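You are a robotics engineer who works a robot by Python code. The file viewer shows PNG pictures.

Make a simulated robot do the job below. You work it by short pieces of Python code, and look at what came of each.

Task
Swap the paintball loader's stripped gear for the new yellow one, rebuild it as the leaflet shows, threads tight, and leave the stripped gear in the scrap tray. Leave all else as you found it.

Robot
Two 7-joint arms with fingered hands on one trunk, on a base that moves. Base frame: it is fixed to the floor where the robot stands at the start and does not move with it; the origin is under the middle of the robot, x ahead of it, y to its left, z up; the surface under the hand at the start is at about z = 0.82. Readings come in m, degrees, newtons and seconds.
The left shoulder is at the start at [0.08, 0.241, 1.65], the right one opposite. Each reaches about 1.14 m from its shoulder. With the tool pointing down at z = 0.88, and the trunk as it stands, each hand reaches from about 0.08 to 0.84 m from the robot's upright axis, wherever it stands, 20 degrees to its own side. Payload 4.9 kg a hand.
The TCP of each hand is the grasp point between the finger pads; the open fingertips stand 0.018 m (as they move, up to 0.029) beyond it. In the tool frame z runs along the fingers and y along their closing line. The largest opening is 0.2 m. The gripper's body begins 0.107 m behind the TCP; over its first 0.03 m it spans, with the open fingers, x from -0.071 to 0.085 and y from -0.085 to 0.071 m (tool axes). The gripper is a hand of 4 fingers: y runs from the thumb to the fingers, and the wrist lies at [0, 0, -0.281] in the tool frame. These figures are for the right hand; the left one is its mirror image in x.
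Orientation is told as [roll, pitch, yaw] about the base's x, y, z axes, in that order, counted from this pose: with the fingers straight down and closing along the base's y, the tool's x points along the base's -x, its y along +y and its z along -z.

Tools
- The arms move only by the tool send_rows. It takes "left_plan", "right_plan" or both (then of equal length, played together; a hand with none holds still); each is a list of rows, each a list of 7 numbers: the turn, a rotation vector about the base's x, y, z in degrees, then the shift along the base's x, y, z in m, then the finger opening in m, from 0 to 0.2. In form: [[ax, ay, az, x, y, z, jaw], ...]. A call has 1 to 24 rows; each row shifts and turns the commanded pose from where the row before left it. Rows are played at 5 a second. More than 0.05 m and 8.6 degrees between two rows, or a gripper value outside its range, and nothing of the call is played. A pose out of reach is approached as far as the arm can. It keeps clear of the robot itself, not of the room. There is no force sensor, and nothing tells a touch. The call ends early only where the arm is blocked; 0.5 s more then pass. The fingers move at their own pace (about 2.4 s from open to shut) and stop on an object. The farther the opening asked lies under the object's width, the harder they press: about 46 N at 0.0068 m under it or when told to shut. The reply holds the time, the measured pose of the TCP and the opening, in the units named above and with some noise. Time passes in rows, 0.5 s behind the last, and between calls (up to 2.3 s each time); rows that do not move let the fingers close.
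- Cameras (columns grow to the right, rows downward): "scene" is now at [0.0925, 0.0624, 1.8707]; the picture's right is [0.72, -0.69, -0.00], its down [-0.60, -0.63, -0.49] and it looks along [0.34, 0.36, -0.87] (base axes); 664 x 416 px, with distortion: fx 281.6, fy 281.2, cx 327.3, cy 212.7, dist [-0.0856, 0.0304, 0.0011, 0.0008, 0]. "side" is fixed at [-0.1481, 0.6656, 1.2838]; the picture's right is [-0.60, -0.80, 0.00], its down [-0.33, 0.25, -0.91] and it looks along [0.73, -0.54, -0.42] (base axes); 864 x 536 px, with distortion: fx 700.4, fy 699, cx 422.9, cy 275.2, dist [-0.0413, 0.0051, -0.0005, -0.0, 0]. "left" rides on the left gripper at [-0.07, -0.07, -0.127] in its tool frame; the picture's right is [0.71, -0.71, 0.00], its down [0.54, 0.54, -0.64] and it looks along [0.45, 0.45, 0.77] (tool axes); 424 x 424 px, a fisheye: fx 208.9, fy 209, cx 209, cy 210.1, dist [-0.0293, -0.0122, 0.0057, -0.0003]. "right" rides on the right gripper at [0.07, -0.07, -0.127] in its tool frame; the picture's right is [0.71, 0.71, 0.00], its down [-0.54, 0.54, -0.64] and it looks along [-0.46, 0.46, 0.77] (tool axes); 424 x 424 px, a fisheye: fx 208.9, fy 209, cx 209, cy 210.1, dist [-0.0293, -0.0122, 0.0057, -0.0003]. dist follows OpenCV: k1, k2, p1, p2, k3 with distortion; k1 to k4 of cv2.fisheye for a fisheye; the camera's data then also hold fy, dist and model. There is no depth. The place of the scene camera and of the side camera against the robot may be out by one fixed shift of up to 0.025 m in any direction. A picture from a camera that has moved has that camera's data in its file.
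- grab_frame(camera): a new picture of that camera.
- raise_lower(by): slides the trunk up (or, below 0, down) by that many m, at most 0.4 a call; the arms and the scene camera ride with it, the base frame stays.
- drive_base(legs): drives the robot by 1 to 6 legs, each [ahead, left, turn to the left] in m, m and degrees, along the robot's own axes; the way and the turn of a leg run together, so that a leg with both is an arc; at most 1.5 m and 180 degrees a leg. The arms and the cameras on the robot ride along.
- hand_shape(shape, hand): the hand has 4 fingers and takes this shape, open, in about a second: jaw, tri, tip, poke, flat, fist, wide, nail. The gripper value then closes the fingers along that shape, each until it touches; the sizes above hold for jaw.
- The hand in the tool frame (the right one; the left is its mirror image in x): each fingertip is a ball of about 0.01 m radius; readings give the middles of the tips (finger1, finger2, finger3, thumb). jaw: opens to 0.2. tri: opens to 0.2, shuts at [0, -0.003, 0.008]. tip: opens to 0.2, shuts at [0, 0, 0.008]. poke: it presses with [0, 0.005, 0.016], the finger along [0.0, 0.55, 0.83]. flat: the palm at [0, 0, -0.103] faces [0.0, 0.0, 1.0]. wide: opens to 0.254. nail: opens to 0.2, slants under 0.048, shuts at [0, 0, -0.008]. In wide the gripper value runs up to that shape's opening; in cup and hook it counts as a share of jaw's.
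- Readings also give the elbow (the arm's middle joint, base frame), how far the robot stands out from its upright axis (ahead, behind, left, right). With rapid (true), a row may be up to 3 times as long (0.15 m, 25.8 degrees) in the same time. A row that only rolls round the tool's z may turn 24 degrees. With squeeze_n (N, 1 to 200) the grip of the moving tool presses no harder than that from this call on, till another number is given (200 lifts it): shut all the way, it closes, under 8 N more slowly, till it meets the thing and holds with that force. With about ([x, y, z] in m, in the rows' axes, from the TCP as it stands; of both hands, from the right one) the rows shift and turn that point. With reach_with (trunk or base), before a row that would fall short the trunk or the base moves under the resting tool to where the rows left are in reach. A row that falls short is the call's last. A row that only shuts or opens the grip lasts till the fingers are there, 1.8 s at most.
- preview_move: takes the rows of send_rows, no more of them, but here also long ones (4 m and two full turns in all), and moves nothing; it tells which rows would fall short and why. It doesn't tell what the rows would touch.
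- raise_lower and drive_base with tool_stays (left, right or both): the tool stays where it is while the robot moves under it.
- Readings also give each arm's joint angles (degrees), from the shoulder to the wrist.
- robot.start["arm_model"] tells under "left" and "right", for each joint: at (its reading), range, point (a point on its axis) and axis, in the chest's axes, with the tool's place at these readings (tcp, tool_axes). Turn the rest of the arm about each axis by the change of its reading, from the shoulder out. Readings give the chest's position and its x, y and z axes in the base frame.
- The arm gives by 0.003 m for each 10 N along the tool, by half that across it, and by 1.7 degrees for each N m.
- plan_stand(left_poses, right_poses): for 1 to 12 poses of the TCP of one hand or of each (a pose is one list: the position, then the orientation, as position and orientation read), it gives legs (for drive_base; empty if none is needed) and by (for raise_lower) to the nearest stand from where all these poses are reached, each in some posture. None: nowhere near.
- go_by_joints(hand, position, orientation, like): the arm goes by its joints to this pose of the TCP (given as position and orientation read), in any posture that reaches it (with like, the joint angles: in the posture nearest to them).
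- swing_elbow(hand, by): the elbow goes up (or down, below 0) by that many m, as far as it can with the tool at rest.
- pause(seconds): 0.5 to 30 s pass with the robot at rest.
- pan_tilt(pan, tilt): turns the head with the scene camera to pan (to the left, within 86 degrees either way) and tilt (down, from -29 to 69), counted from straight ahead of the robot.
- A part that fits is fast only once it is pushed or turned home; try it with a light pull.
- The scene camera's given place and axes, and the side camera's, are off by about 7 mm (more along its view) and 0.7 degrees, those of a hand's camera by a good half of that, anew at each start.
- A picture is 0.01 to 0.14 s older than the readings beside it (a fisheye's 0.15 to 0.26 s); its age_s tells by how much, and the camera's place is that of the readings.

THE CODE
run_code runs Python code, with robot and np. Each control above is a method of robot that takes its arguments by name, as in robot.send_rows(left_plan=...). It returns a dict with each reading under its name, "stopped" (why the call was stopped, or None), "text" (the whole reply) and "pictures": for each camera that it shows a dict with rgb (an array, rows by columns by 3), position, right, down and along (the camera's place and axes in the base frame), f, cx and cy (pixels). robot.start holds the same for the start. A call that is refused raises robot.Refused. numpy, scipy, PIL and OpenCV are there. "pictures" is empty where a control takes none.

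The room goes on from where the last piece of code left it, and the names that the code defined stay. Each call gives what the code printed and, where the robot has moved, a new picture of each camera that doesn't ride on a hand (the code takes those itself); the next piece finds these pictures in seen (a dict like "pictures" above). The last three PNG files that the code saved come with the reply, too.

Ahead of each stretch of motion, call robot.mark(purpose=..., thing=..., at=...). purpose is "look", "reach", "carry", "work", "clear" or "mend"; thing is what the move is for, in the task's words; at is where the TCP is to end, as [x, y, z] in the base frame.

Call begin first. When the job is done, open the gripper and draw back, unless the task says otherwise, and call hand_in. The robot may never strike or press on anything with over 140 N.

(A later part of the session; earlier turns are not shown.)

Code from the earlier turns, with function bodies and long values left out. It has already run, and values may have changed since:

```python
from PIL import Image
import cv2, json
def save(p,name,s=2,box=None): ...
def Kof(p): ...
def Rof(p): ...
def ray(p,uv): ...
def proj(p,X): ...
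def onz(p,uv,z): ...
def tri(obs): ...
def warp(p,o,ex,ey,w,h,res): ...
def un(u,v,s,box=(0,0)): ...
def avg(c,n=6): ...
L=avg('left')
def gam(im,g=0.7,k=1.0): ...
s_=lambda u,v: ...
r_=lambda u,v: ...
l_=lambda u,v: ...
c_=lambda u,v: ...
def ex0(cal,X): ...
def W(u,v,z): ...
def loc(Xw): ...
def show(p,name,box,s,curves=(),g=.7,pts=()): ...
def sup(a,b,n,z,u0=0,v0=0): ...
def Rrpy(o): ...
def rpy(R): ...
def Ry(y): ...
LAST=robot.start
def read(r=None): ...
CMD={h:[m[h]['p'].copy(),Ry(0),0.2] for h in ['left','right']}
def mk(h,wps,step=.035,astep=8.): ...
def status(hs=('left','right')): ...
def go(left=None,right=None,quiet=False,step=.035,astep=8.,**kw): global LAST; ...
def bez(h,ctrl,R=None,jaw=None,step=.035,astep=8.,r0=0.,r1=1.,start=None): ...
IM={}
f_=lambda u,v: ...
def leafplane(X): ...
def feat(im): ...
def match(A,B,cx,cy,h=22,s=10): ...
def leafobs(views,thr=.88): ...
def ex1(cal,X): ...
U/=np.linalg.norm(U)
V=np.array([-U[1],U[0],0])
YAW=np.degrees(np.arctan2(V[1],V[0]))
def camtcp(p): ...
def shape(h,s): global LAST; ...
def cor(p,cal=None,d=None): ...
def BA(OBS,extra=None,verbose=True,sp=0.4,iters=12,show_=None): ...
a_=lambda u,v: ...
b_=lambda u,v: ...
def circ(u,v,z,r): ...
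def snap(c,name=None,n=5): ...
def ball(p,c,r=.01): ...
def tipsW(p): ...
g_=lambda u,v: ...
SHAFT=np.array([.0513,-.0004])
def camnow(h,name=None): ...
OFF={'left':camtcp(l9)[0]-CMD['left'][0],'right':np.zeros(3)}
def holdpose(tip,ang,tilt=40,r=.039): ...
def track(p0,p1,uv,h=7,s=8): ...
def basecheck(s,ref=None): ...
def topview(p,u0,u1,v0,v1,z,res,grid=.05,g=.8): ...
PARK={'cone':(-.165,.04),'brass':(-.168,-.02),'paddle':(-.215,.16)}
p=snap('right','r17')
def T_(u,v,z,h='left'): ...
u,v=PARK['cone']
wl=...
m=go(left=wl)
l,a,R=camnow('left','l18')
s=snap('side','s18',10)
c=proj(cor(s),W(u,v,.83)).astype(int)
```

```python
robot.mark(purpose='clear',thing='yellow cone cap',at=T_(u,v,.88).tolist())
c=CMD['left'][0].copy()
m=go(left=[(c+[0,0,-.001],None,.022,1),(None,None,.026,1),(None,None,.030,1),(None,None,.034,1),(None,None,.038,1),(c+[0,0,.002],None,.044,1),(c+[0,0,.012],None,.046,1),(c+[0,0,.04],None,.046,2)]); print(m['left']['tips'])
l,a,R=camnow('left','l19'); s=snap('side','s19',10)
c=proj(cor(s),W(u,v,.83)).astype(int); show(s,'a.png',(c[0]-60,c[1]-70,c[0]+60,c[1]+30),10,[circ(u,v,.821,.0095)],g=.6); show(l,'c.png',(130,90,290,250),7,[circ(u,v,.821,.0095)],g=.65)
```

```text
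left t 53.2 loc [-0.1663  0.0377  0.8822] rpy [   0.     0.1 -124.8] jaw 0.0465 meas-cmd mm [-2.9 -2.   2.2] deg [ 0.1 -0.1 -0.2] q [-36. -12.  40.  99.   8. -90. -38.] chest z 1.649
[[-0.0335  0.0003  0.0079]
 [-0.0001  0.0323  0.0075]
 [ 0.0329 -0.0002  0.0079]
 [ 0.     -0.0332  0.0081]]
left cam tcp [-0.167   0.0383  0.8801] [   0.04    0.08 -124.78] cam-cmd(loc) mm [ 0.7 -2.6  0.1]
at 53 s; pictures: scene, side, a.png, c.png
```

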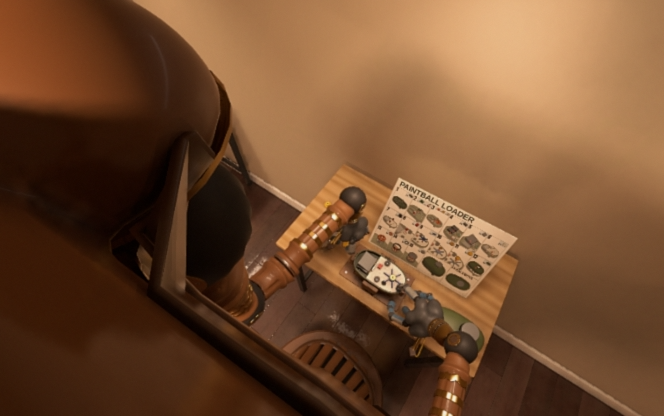

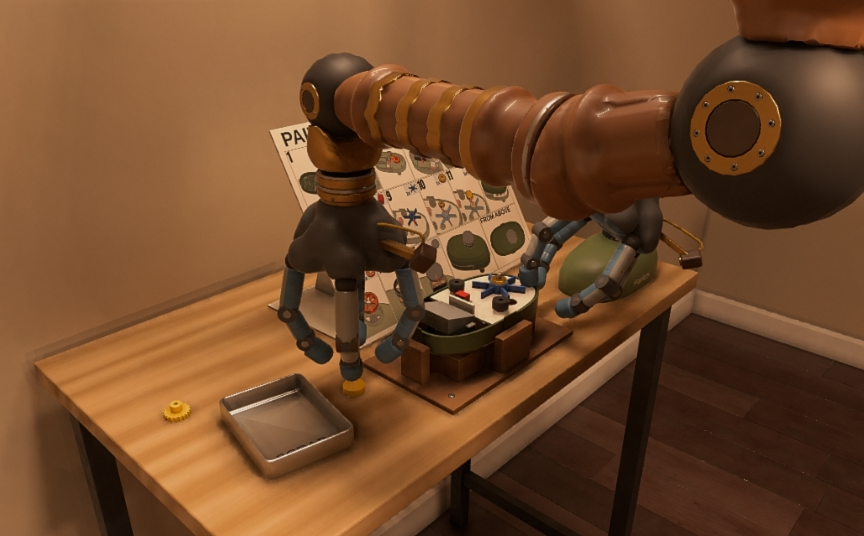

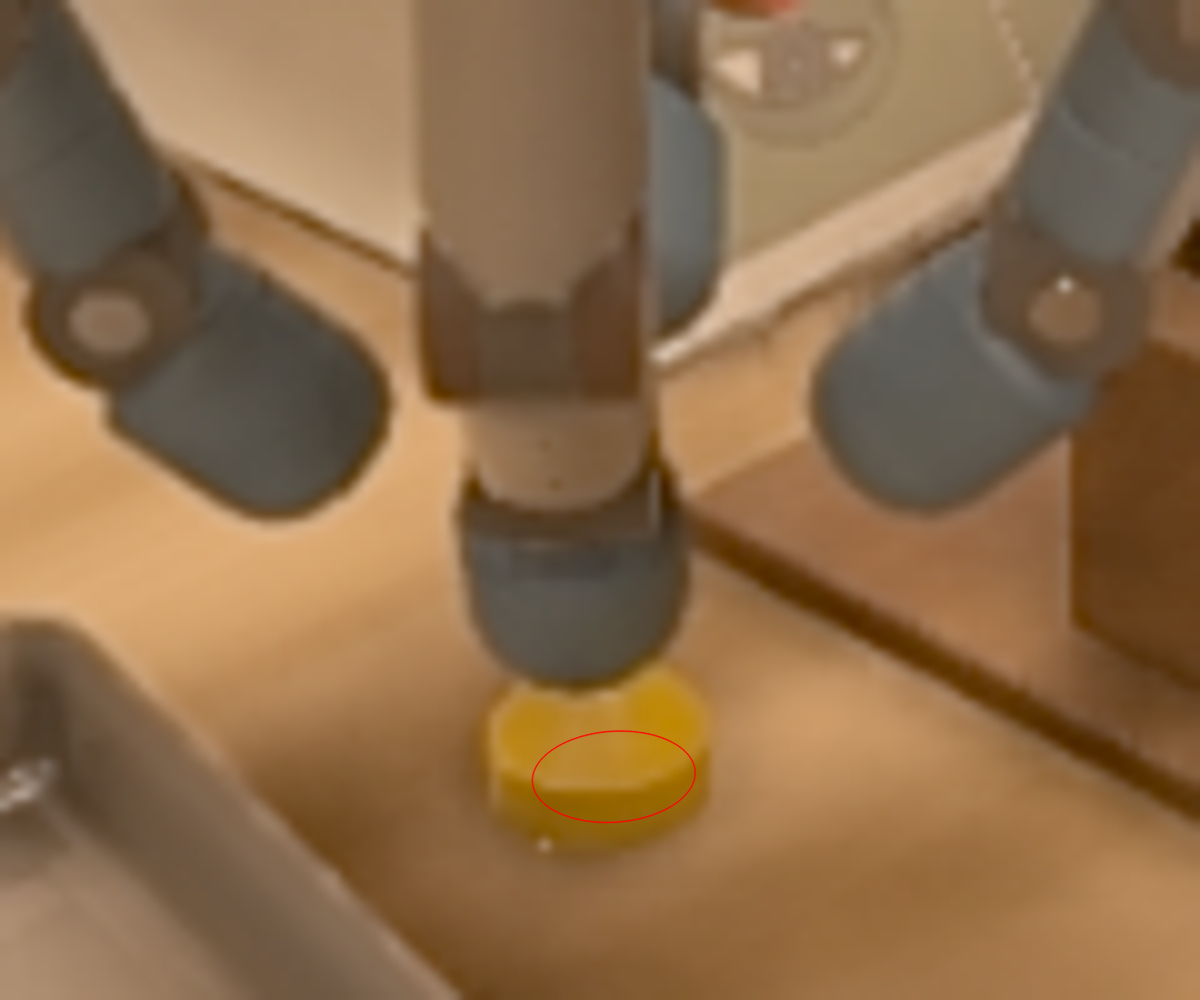

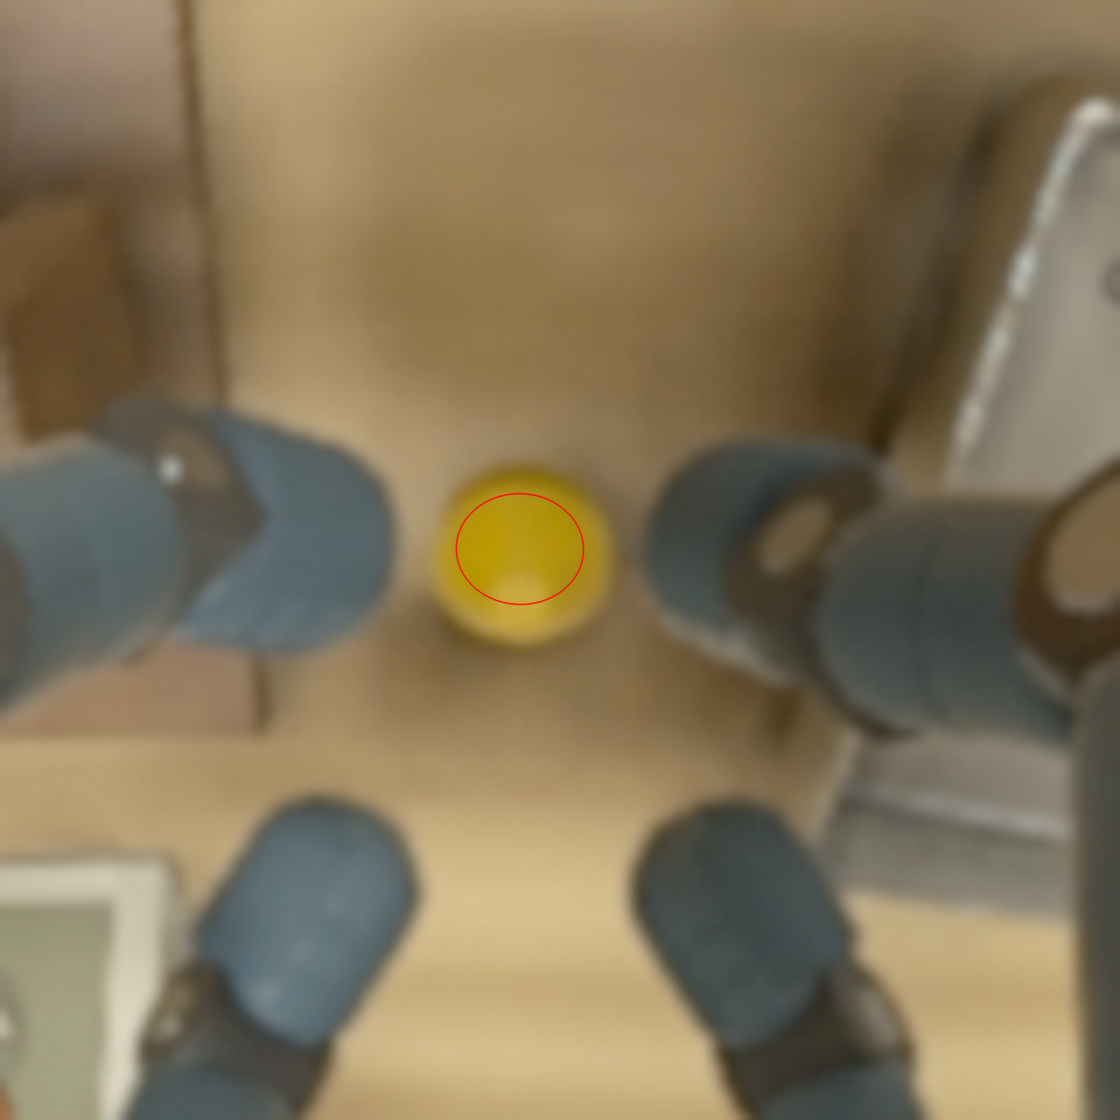

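```python
HOLD_R=[CMD['right'][0].copy(),CMD['right'][1].copy()]
robot.mark(purpose='reach',thing='blue paddle with its brass washer',at=T_(*SHAFT,.91).tolist())
c=CMD['right'][0].copy(); RSTAND=c+.02*U-.075*V+[0,0,.02]
wr=[(c+[0,0,.012],None,None,2)]+bez('right',[c+[0,0,.03]+.02*U-.02*V,RSTAND],start=(c+[0,0,.012],CMD['right'][1],CMD['right'][2]),step=.025)
wl=bez('left',[T_(-.165,.03,.99),T_(-.05,0,.99),T_(*SHAFT,.985)],YAW-90,r0=.2)
m=go(left=wl,right=wr)
m=shape('left','nail'); CMD['left'][2]=.2
m=go(left=[(T_(*SHAFT,.975),None,.15,1),(T_(*SHAFT,.95),None,.036,5),(None,None,.036,2)],squeeze_n=8); print(m['left']['tips'])
l,a,R=camnow('left','l20'); s=snap('side','s20',10); r=snap('right','r20'); T=tipsW(l)
show(s,'a.png',(420,170,600,320),7,[ball(s,x) for x in T],g=.6); show(l,'c.png',(110,90,310,290),6,[ball(l,x) for x in T]+[circ(*SHAFT,.9035,.0097)],g=.65); show(r,'b.png',(130,130,310,310),6,[ball(r,x) for x in T]+[circ(*SHAFT,.9035,.0097)],g=.65)
```

```text
left t 55.8 loc [ 0.0507 -0.0009  0.9869] rpy [ -0.2   0.3 -79.4] jaw 0.0465 meas-cmd mm [-1.  -2.3  2.9] deg [0.3 0.3 0.2] q [ -38.   -7.   17.  111.    2. -105.   32.] chest z 1.6499
right t 55.8 loc [ 0.1432 -0.1171  0.8936] rpy [ 40.    0.  -19.8] jaw 0.0592 meas-cmd mm [-2.3 -1.4 -0.5] deg [-0.   0.  -0.2] q [-11. -27.  -3. 105.  37. -60. -70.] chest z 1.6499
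[[-0.1432  0.0004 -0.0106]
 [ 0.0008  0.1079  0.0089]
 [ 0.1362 -0.0007 -0.0049]
 [ 0.0005 -0.1089  0.0092]] 0.1896
left t 58.9 loc [ 0.0505 -0.0024  0.9513] rpy [ -0.2   0.2 -79.4] jaw 0.0888 meas-cmd mm [-2.5 -2.4  2.3] deg [0.2 0.2 0.2] q [ -38.   -7.   16.  107.    2. -100.   32.] chest z 1.6499
[[-0.1459 -0.0002 -0.0129]
 [ 0.0003  0.0475  0.0076]
 [ 0.1458  0.0005 -0.0142]
 [-0.0007 -0.0606  0.0084]]
left cam tcp [ 0.0504 -0.0014  0.9503] [ -0.21   0.01 -79.37] cam-cmd(loc) mm [ 1.8 -1.9  1.3]
at 60 s; pictures: scene, side, a.png, c.png, b.png
```

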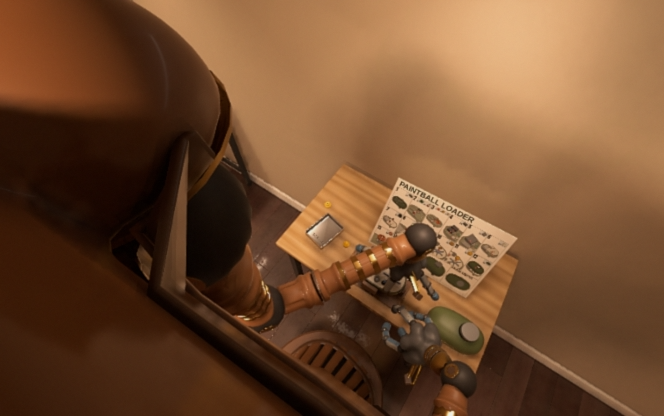

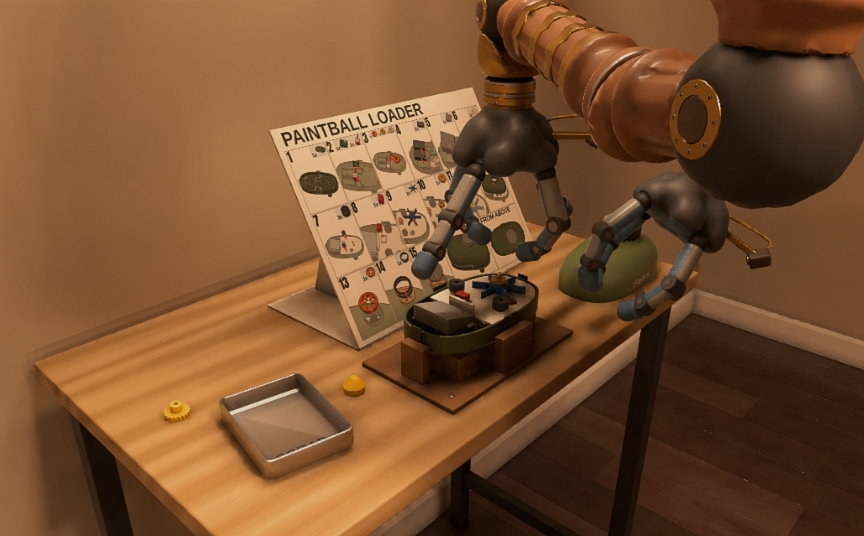

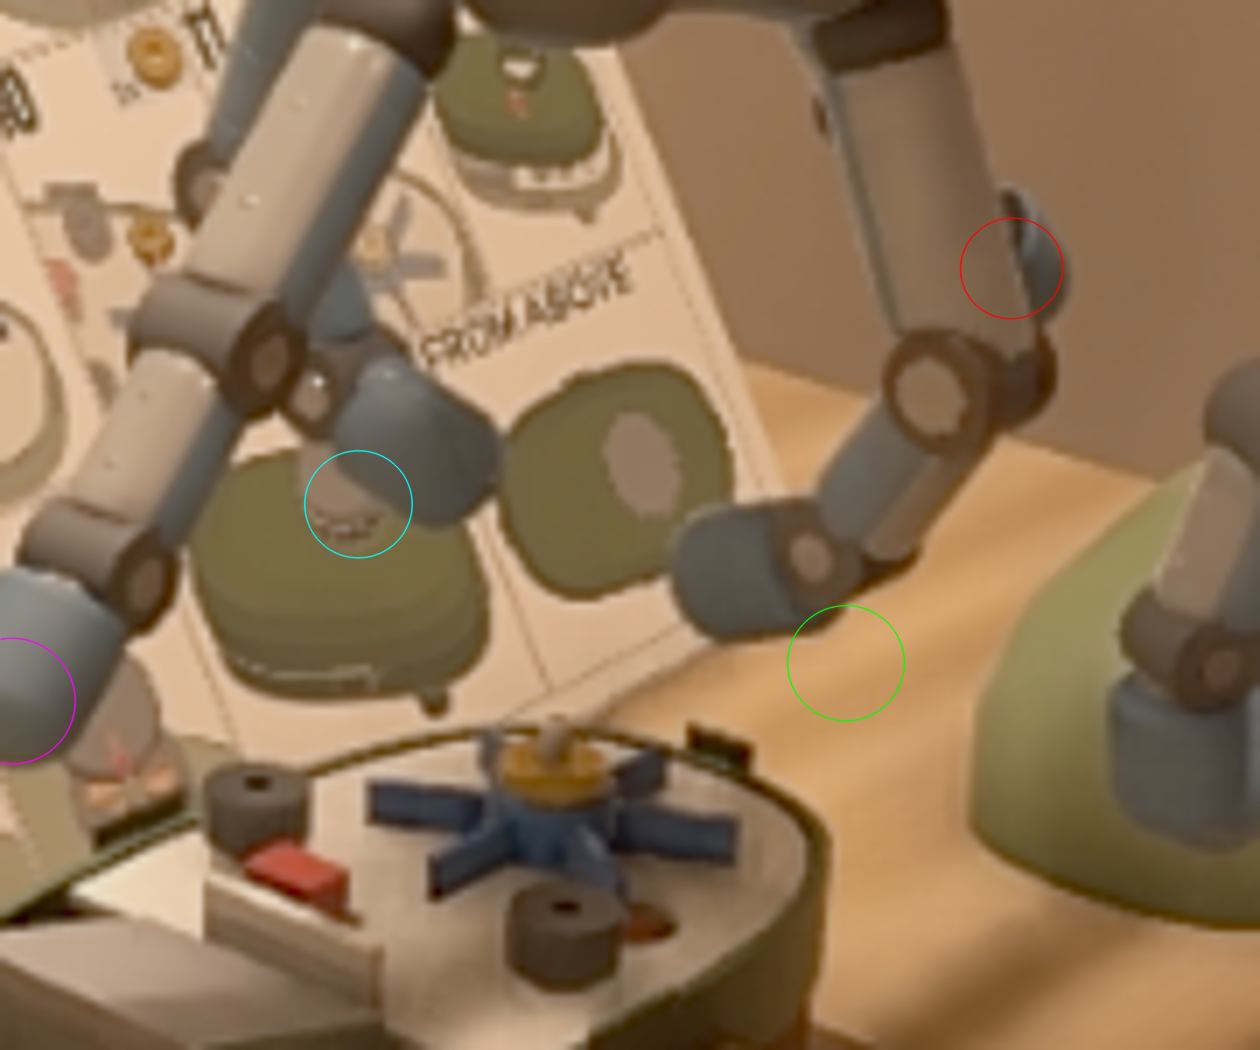

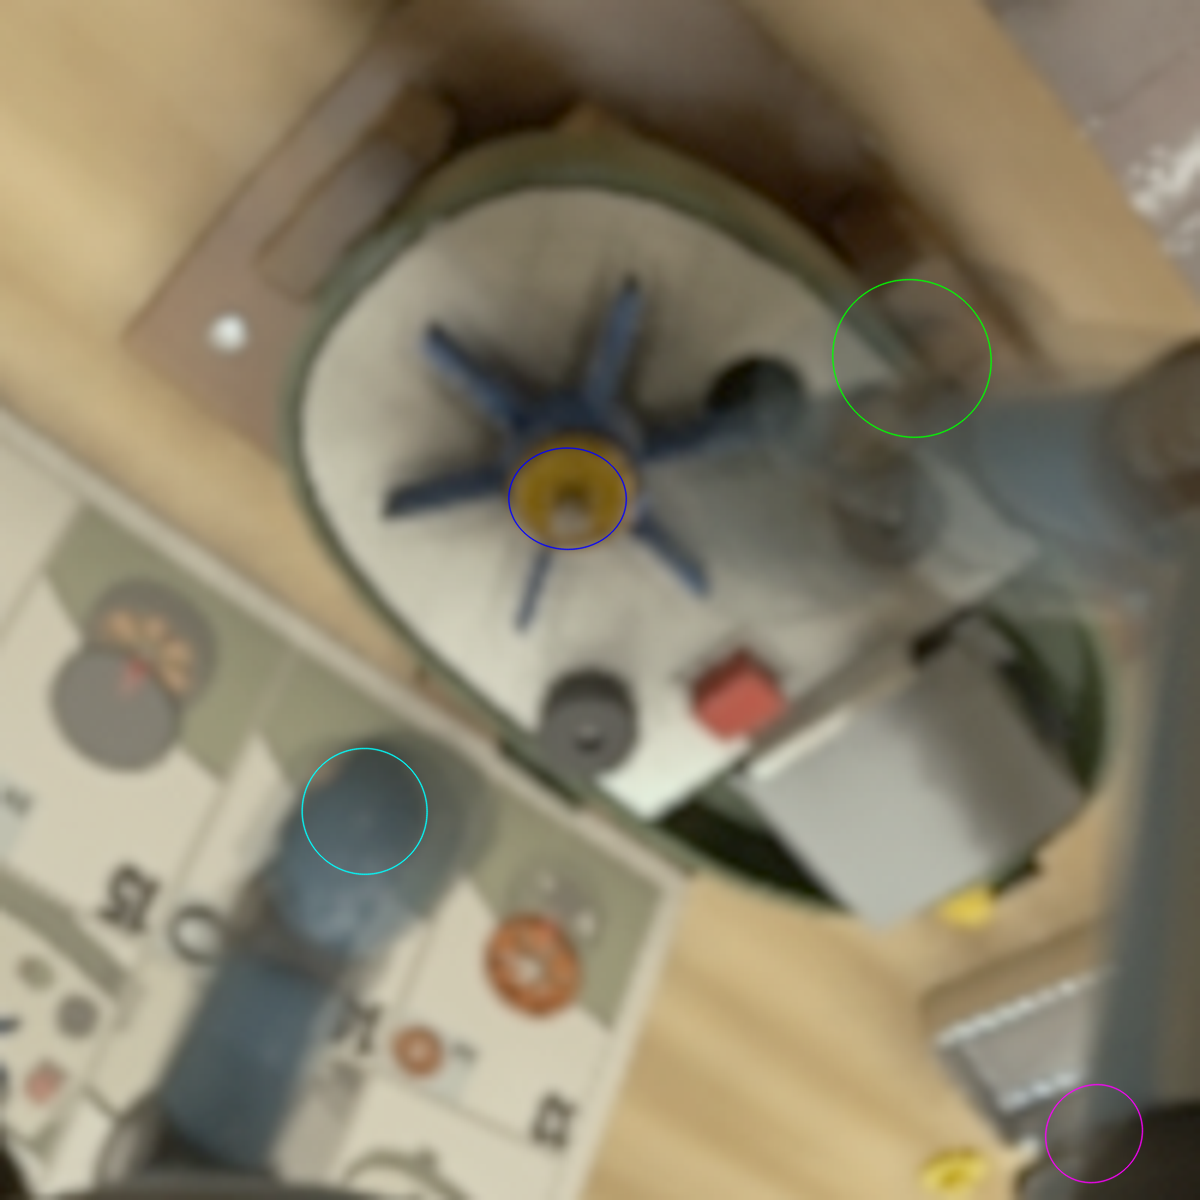

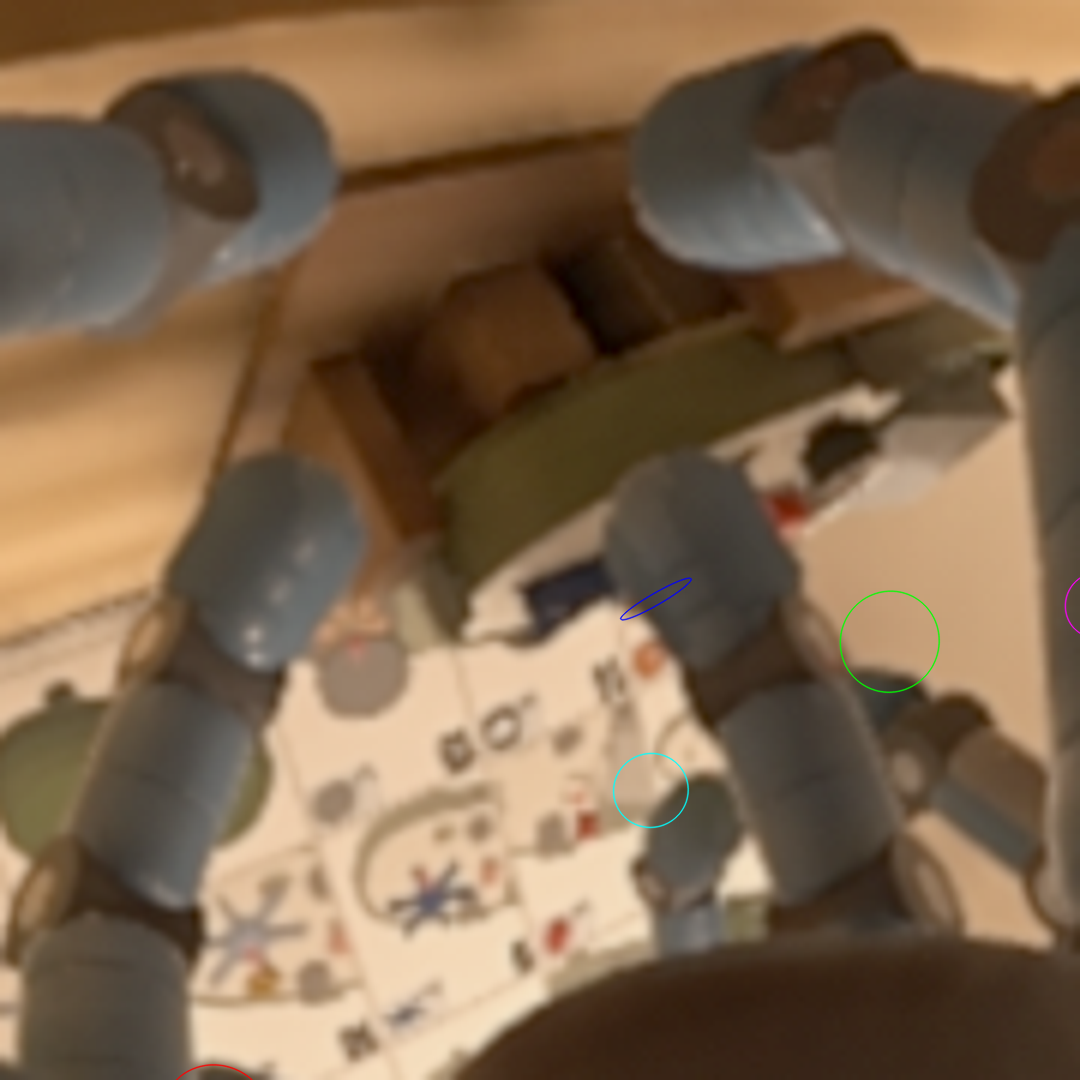

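```python
def rest(sec=.5):
    global LAST
    LAST=robot.pause(seconds=sec); return read()
m=rest(); status(['left']); print(m['left']['tips'])
l,a,R=camnow('left','l20'); s=snap('side','s20',10); r=snap('right','r20'); T=tipsW(l); print(loc(T))
show(s,'a.png',(420,170,600,320),7,[ball(s,x) for x in T],g=.6); show(l,'c.png',(110,90,310,290),6,[ball(l,x) for x in T]+[circ(*SHAFT,.9035,.0097)],g=.65)
```

```text
left t 60.5 loc [ 0.0506 -0.0025  0.9514] rpy [ -0.2   0.2 -79.4] jaw 0.0359 meas-cmd mm [-2.5 -2.5  2.4] deg [0.2 0.2 0.2] q [ -38.   -7.   16.  107.    2. -100.   32.] chest z 1.6499
[[-0.1401  0.0003 -0.0088]
 [-0.0003  0.027  -0.0069]
 [ 0.1441  0.0003 -0.0118]
 [-0.0007 -0.0279 -0.0089]]
left cam tcp [ 0.0505 -0.0013  0.9502] [ -0.21   0.01 -79.37] cam-cmd(loc) mm [ 1.9 -1.8  1.2]
[[ 0.1906 -0.0005  0.959 ]
 [ 0.0507  0.0257  0.957 ]
 [-0.0936 -0.0015  0.9621]
 [ 0.0513 -0.0292  0.9593]]
at 61 s; pictures: scene, side, a.png, c.png
```

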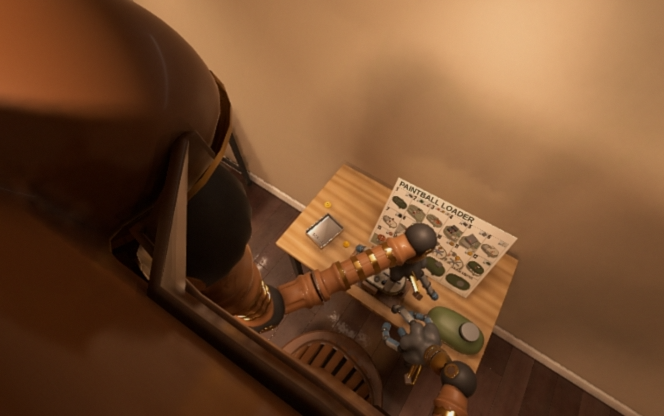

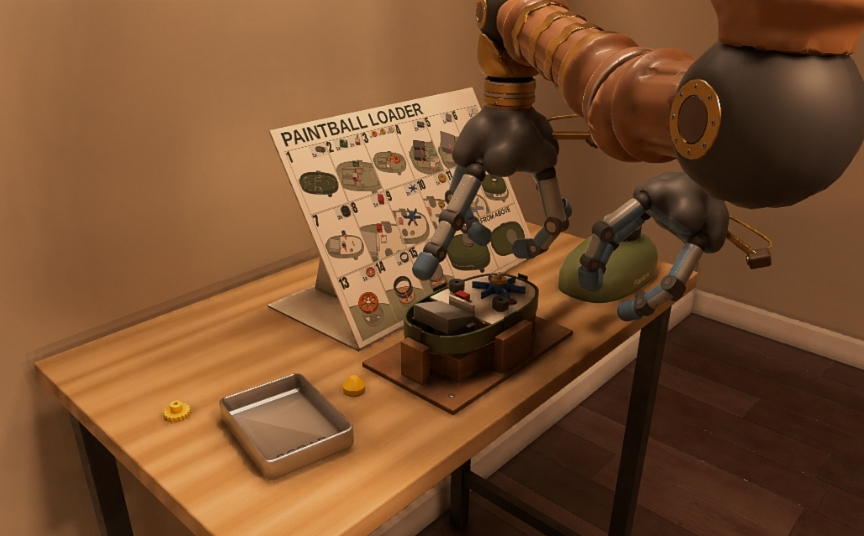

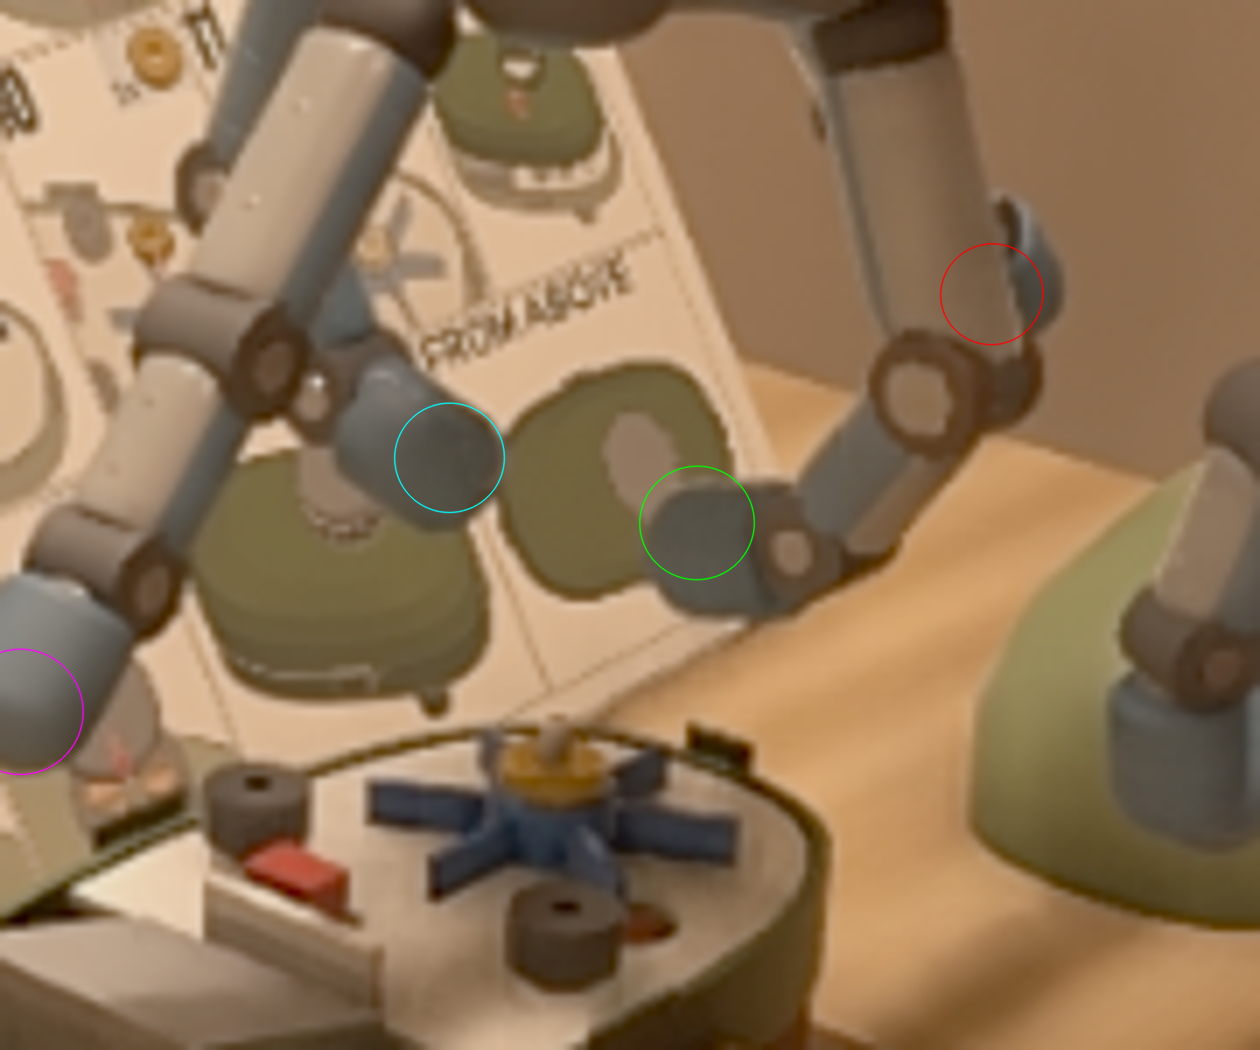

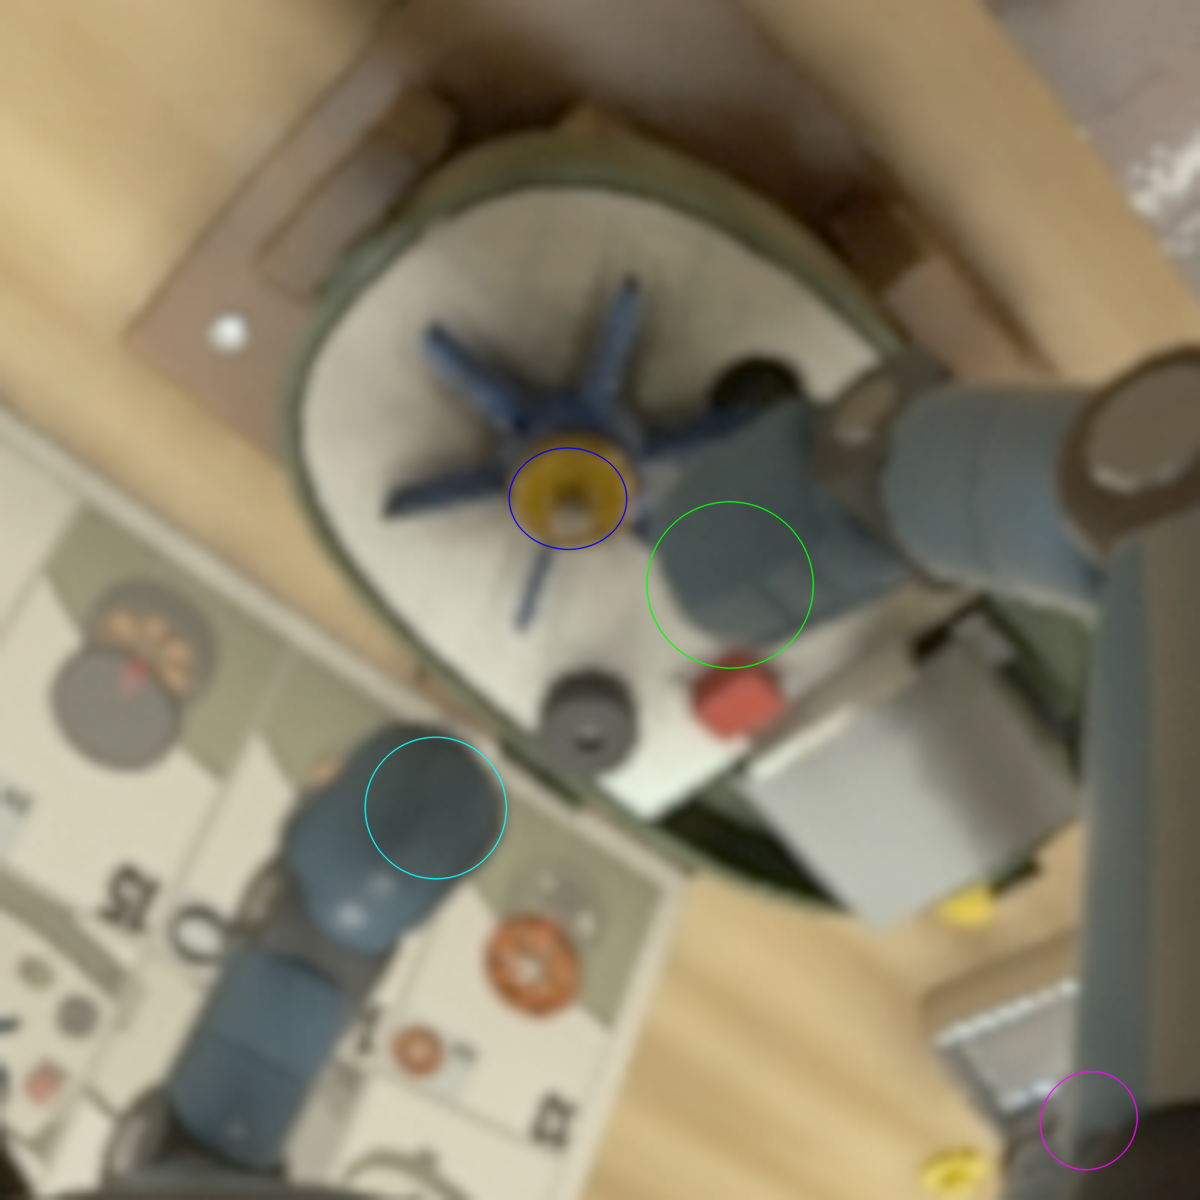

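```python
c=CMD['left'][0].copy()
m=go(left=[(c+[0,0,-.03],None,None,2),(c+[0,0,-.045],None,None,1),(c+[0,0,-.052],None,None,2)]); print(m['left']['tips'])
l,a,R=camnow('left','l21'); s=snap('side','s21',10); r=snap('right','r21'); T=tipsW(l); print(loc(T))
show(s,'a.png',(400,220,580,350),8,[ball(s,x) for x in T],g=.6); show(l,'c.png',(130,120,290,280),7,[ball(l,x) for x in T]+[circ(*SHAFT,.9035,.0097)],g=.65); show(r,'b.png',(180,170,310,280),8,g=.65)
```

```text
left t 62.2 loc [ 0.0502 -0.0016  0.899 ] rpy [ -0.2   0.2 -79.4] jaw 0.0364 meas-cmd mm [-1.7 -1.9  2. ] deg [0.2 0.2 0.2] q [-37.  -7.  16. 100.   2. -93.  32.] chest z 1.6499
[[-0.1416  0.0001 -0.0086]
 [ 0.      0.0279 -0.0085]
 [ 0.1447 -0.0005 -0.0116]
 [-0.0007 -0.0279 -0.0089]]
left cam tcp [ 0.0492 -0.0009  0.8984] [ -0.26   0.14 -79.41] cam-cmd(loc) mm [ 0.6 -1.4  1.4]
[[ 0.1908 -0.0004  0.9066]
 [ 0.0492  0.027   0.9067]
 [-0.0955 -0.0017  0.9103]
 [ 0.05   -0.0287  0.9074]]
at 62 s; pictures: scene, side, a.png, c.png, b.png
```

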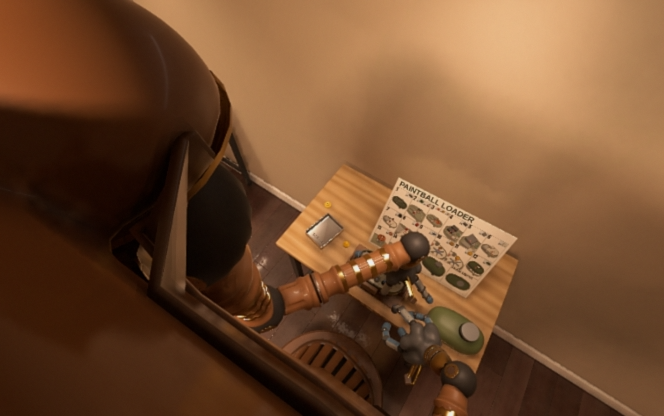

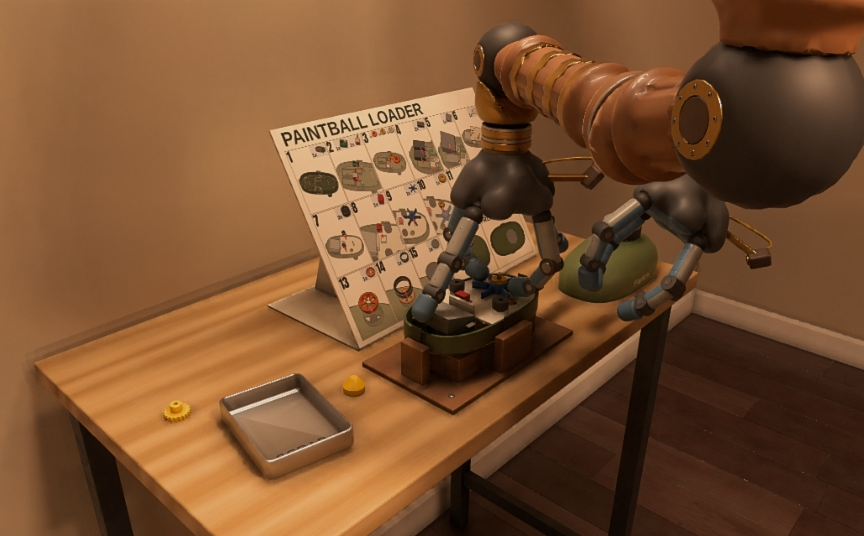

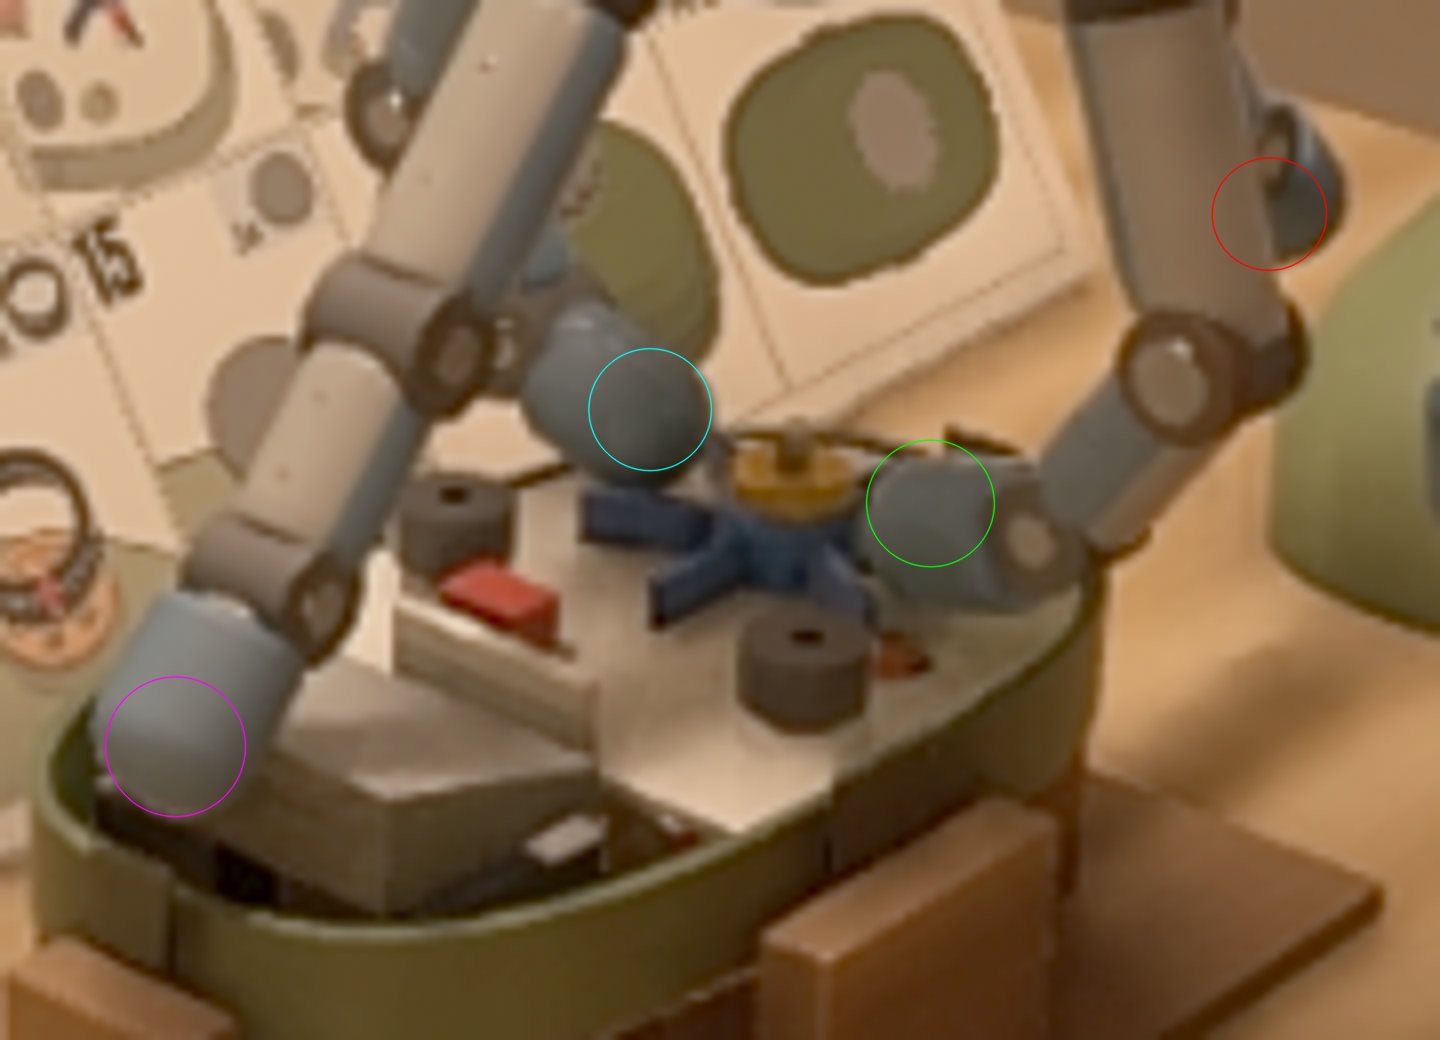

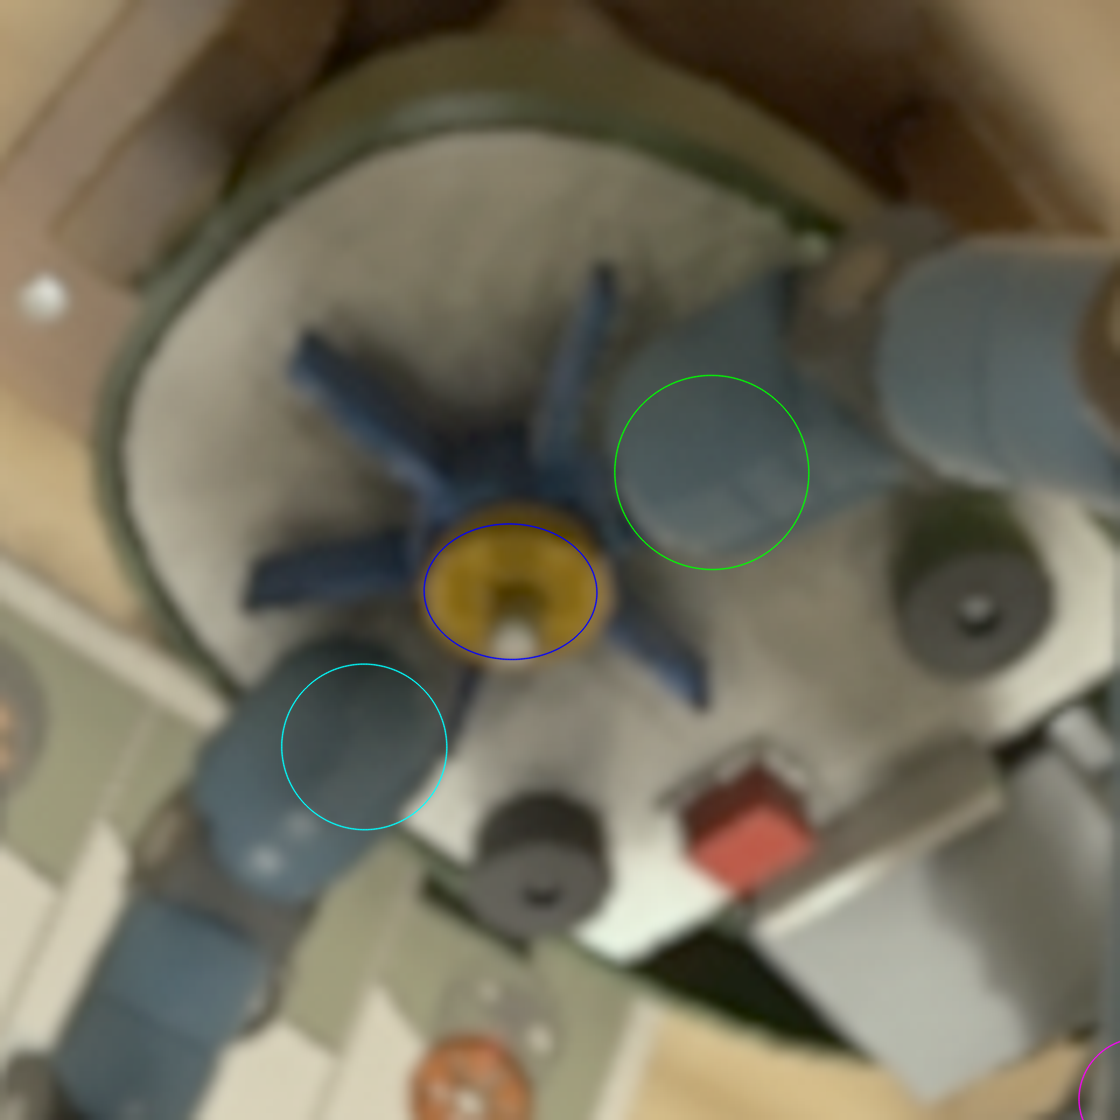

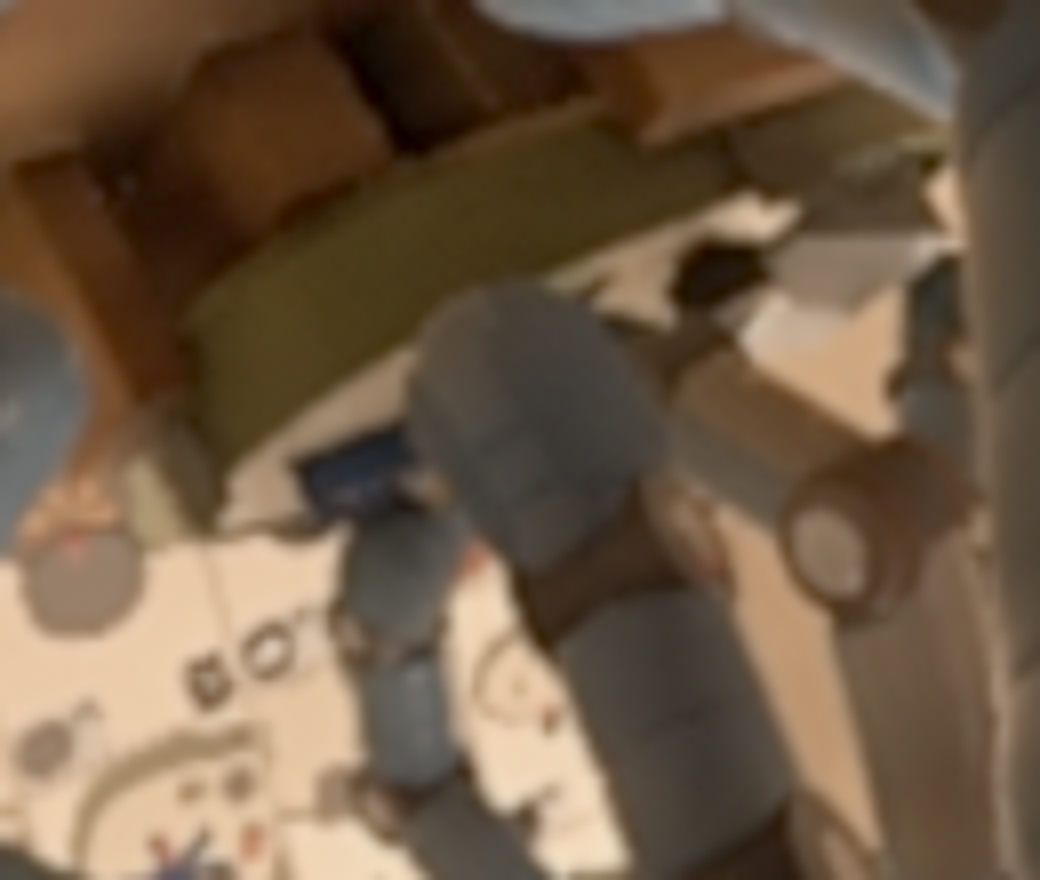

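```python
c=CMD['left'][0].copy()
m=go(left=[(c+.0006*U+[0,0,-.0012],None,.032,1),(None,None,.010,1)],squeeze_n=8); print(m['left']['tips'])
l0,a,R=camnow('left','l22'); s0=snap('side','s22',10); PADDLE_HOME=dict(cmd=[CMD['left'][0].copy(),CMD['left'][1].copy()],cam=l0)
robot.mark(purpose='carry',thing='blue paddle with its brass washer',at=T_(-.30,.265,.832).tolist())
m=go(left=[(CMD['left'][0]+[0,0,.0035],None,None,2)]); print(m['left']['tips'])
l,a,R=camnow('left','l23'); s=snap('side','s23',10); basecheck(s,s0); print('blade',track(s0,s,(482,296),5),'nut',track(s0,s,(500,303)))
Image.fromarray(np.hstack([show(q,None,(150,140,260,260),6.5) for q in (l0,l)])).save('a.png')
Image.fromarray(np.hstack([show(q,None,(460,250,545,325),9,g=.55) for q in (s0,s)])).save('b.png')
```

```text
left t 63.5 loc [ 0.0493 -0.001   0.8984] rpy [ -0.2   0.4 -79.4] jaw 0.0213 meas-cmd mm [-1.5 -0.3  2.6] deg [0.4 0.3 0.2] q [-37.  -7.  16. 100.   2. -93.  32.] chest z 1.65
[[-0.134   0.0001 -0.0026]
 [-0.0011  0.0196 -0.0094]
 [ 0.1372  0.0005 -0.0054]
 [ 0.0004 -0.0196 -0.0083]]
left cam tcp [ 0.0488 -0.0011  0.8977] [ -0.22   0.5  -79.43] cam-cmd(loc) mm [-0.4 -1.6  1.9]
left t 64.6 loc [0.0491 0.0001 0.901 ] rpy [ -0.2   0.3 -79.5] jaw 0.0196 meas-cmd mm [-0.5  0.1  1.7] deg [0.3 0.3 0.1] q [-37.  -7.  16. 100.   2. -94.  32.] chest z 1.6494
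[[-0.1244  0.0003  0.0027]
 [-0.0007  0.0203 -0.0086]
 [ 0.1367  0.0005 -0.0053]
 [ 0.0004 -0.0196 -0.0083]]
left cam tcp [ 0.0494 -0.0003  0.8998] [ -0.2    0.33 -79.48] cam-cmd(loc) mm [ 0.2 -0.8  0.5]
base px shift: cover corner ([0.10000000149011612, 0.009999999776482582], 1.0) left cover corner ([0.019999999552965164, 0.009999999776482582], 1.0) tab ([0.0, -0.019999999552965164], 1.0)
blade ([0.5099999904632568, -1.6299999952316284], 0.96) nut ([-0.009999999776482582, 0.009999999776482582], 1.0)
at 65 s; pictures: scene, side, a.png, b.png
```

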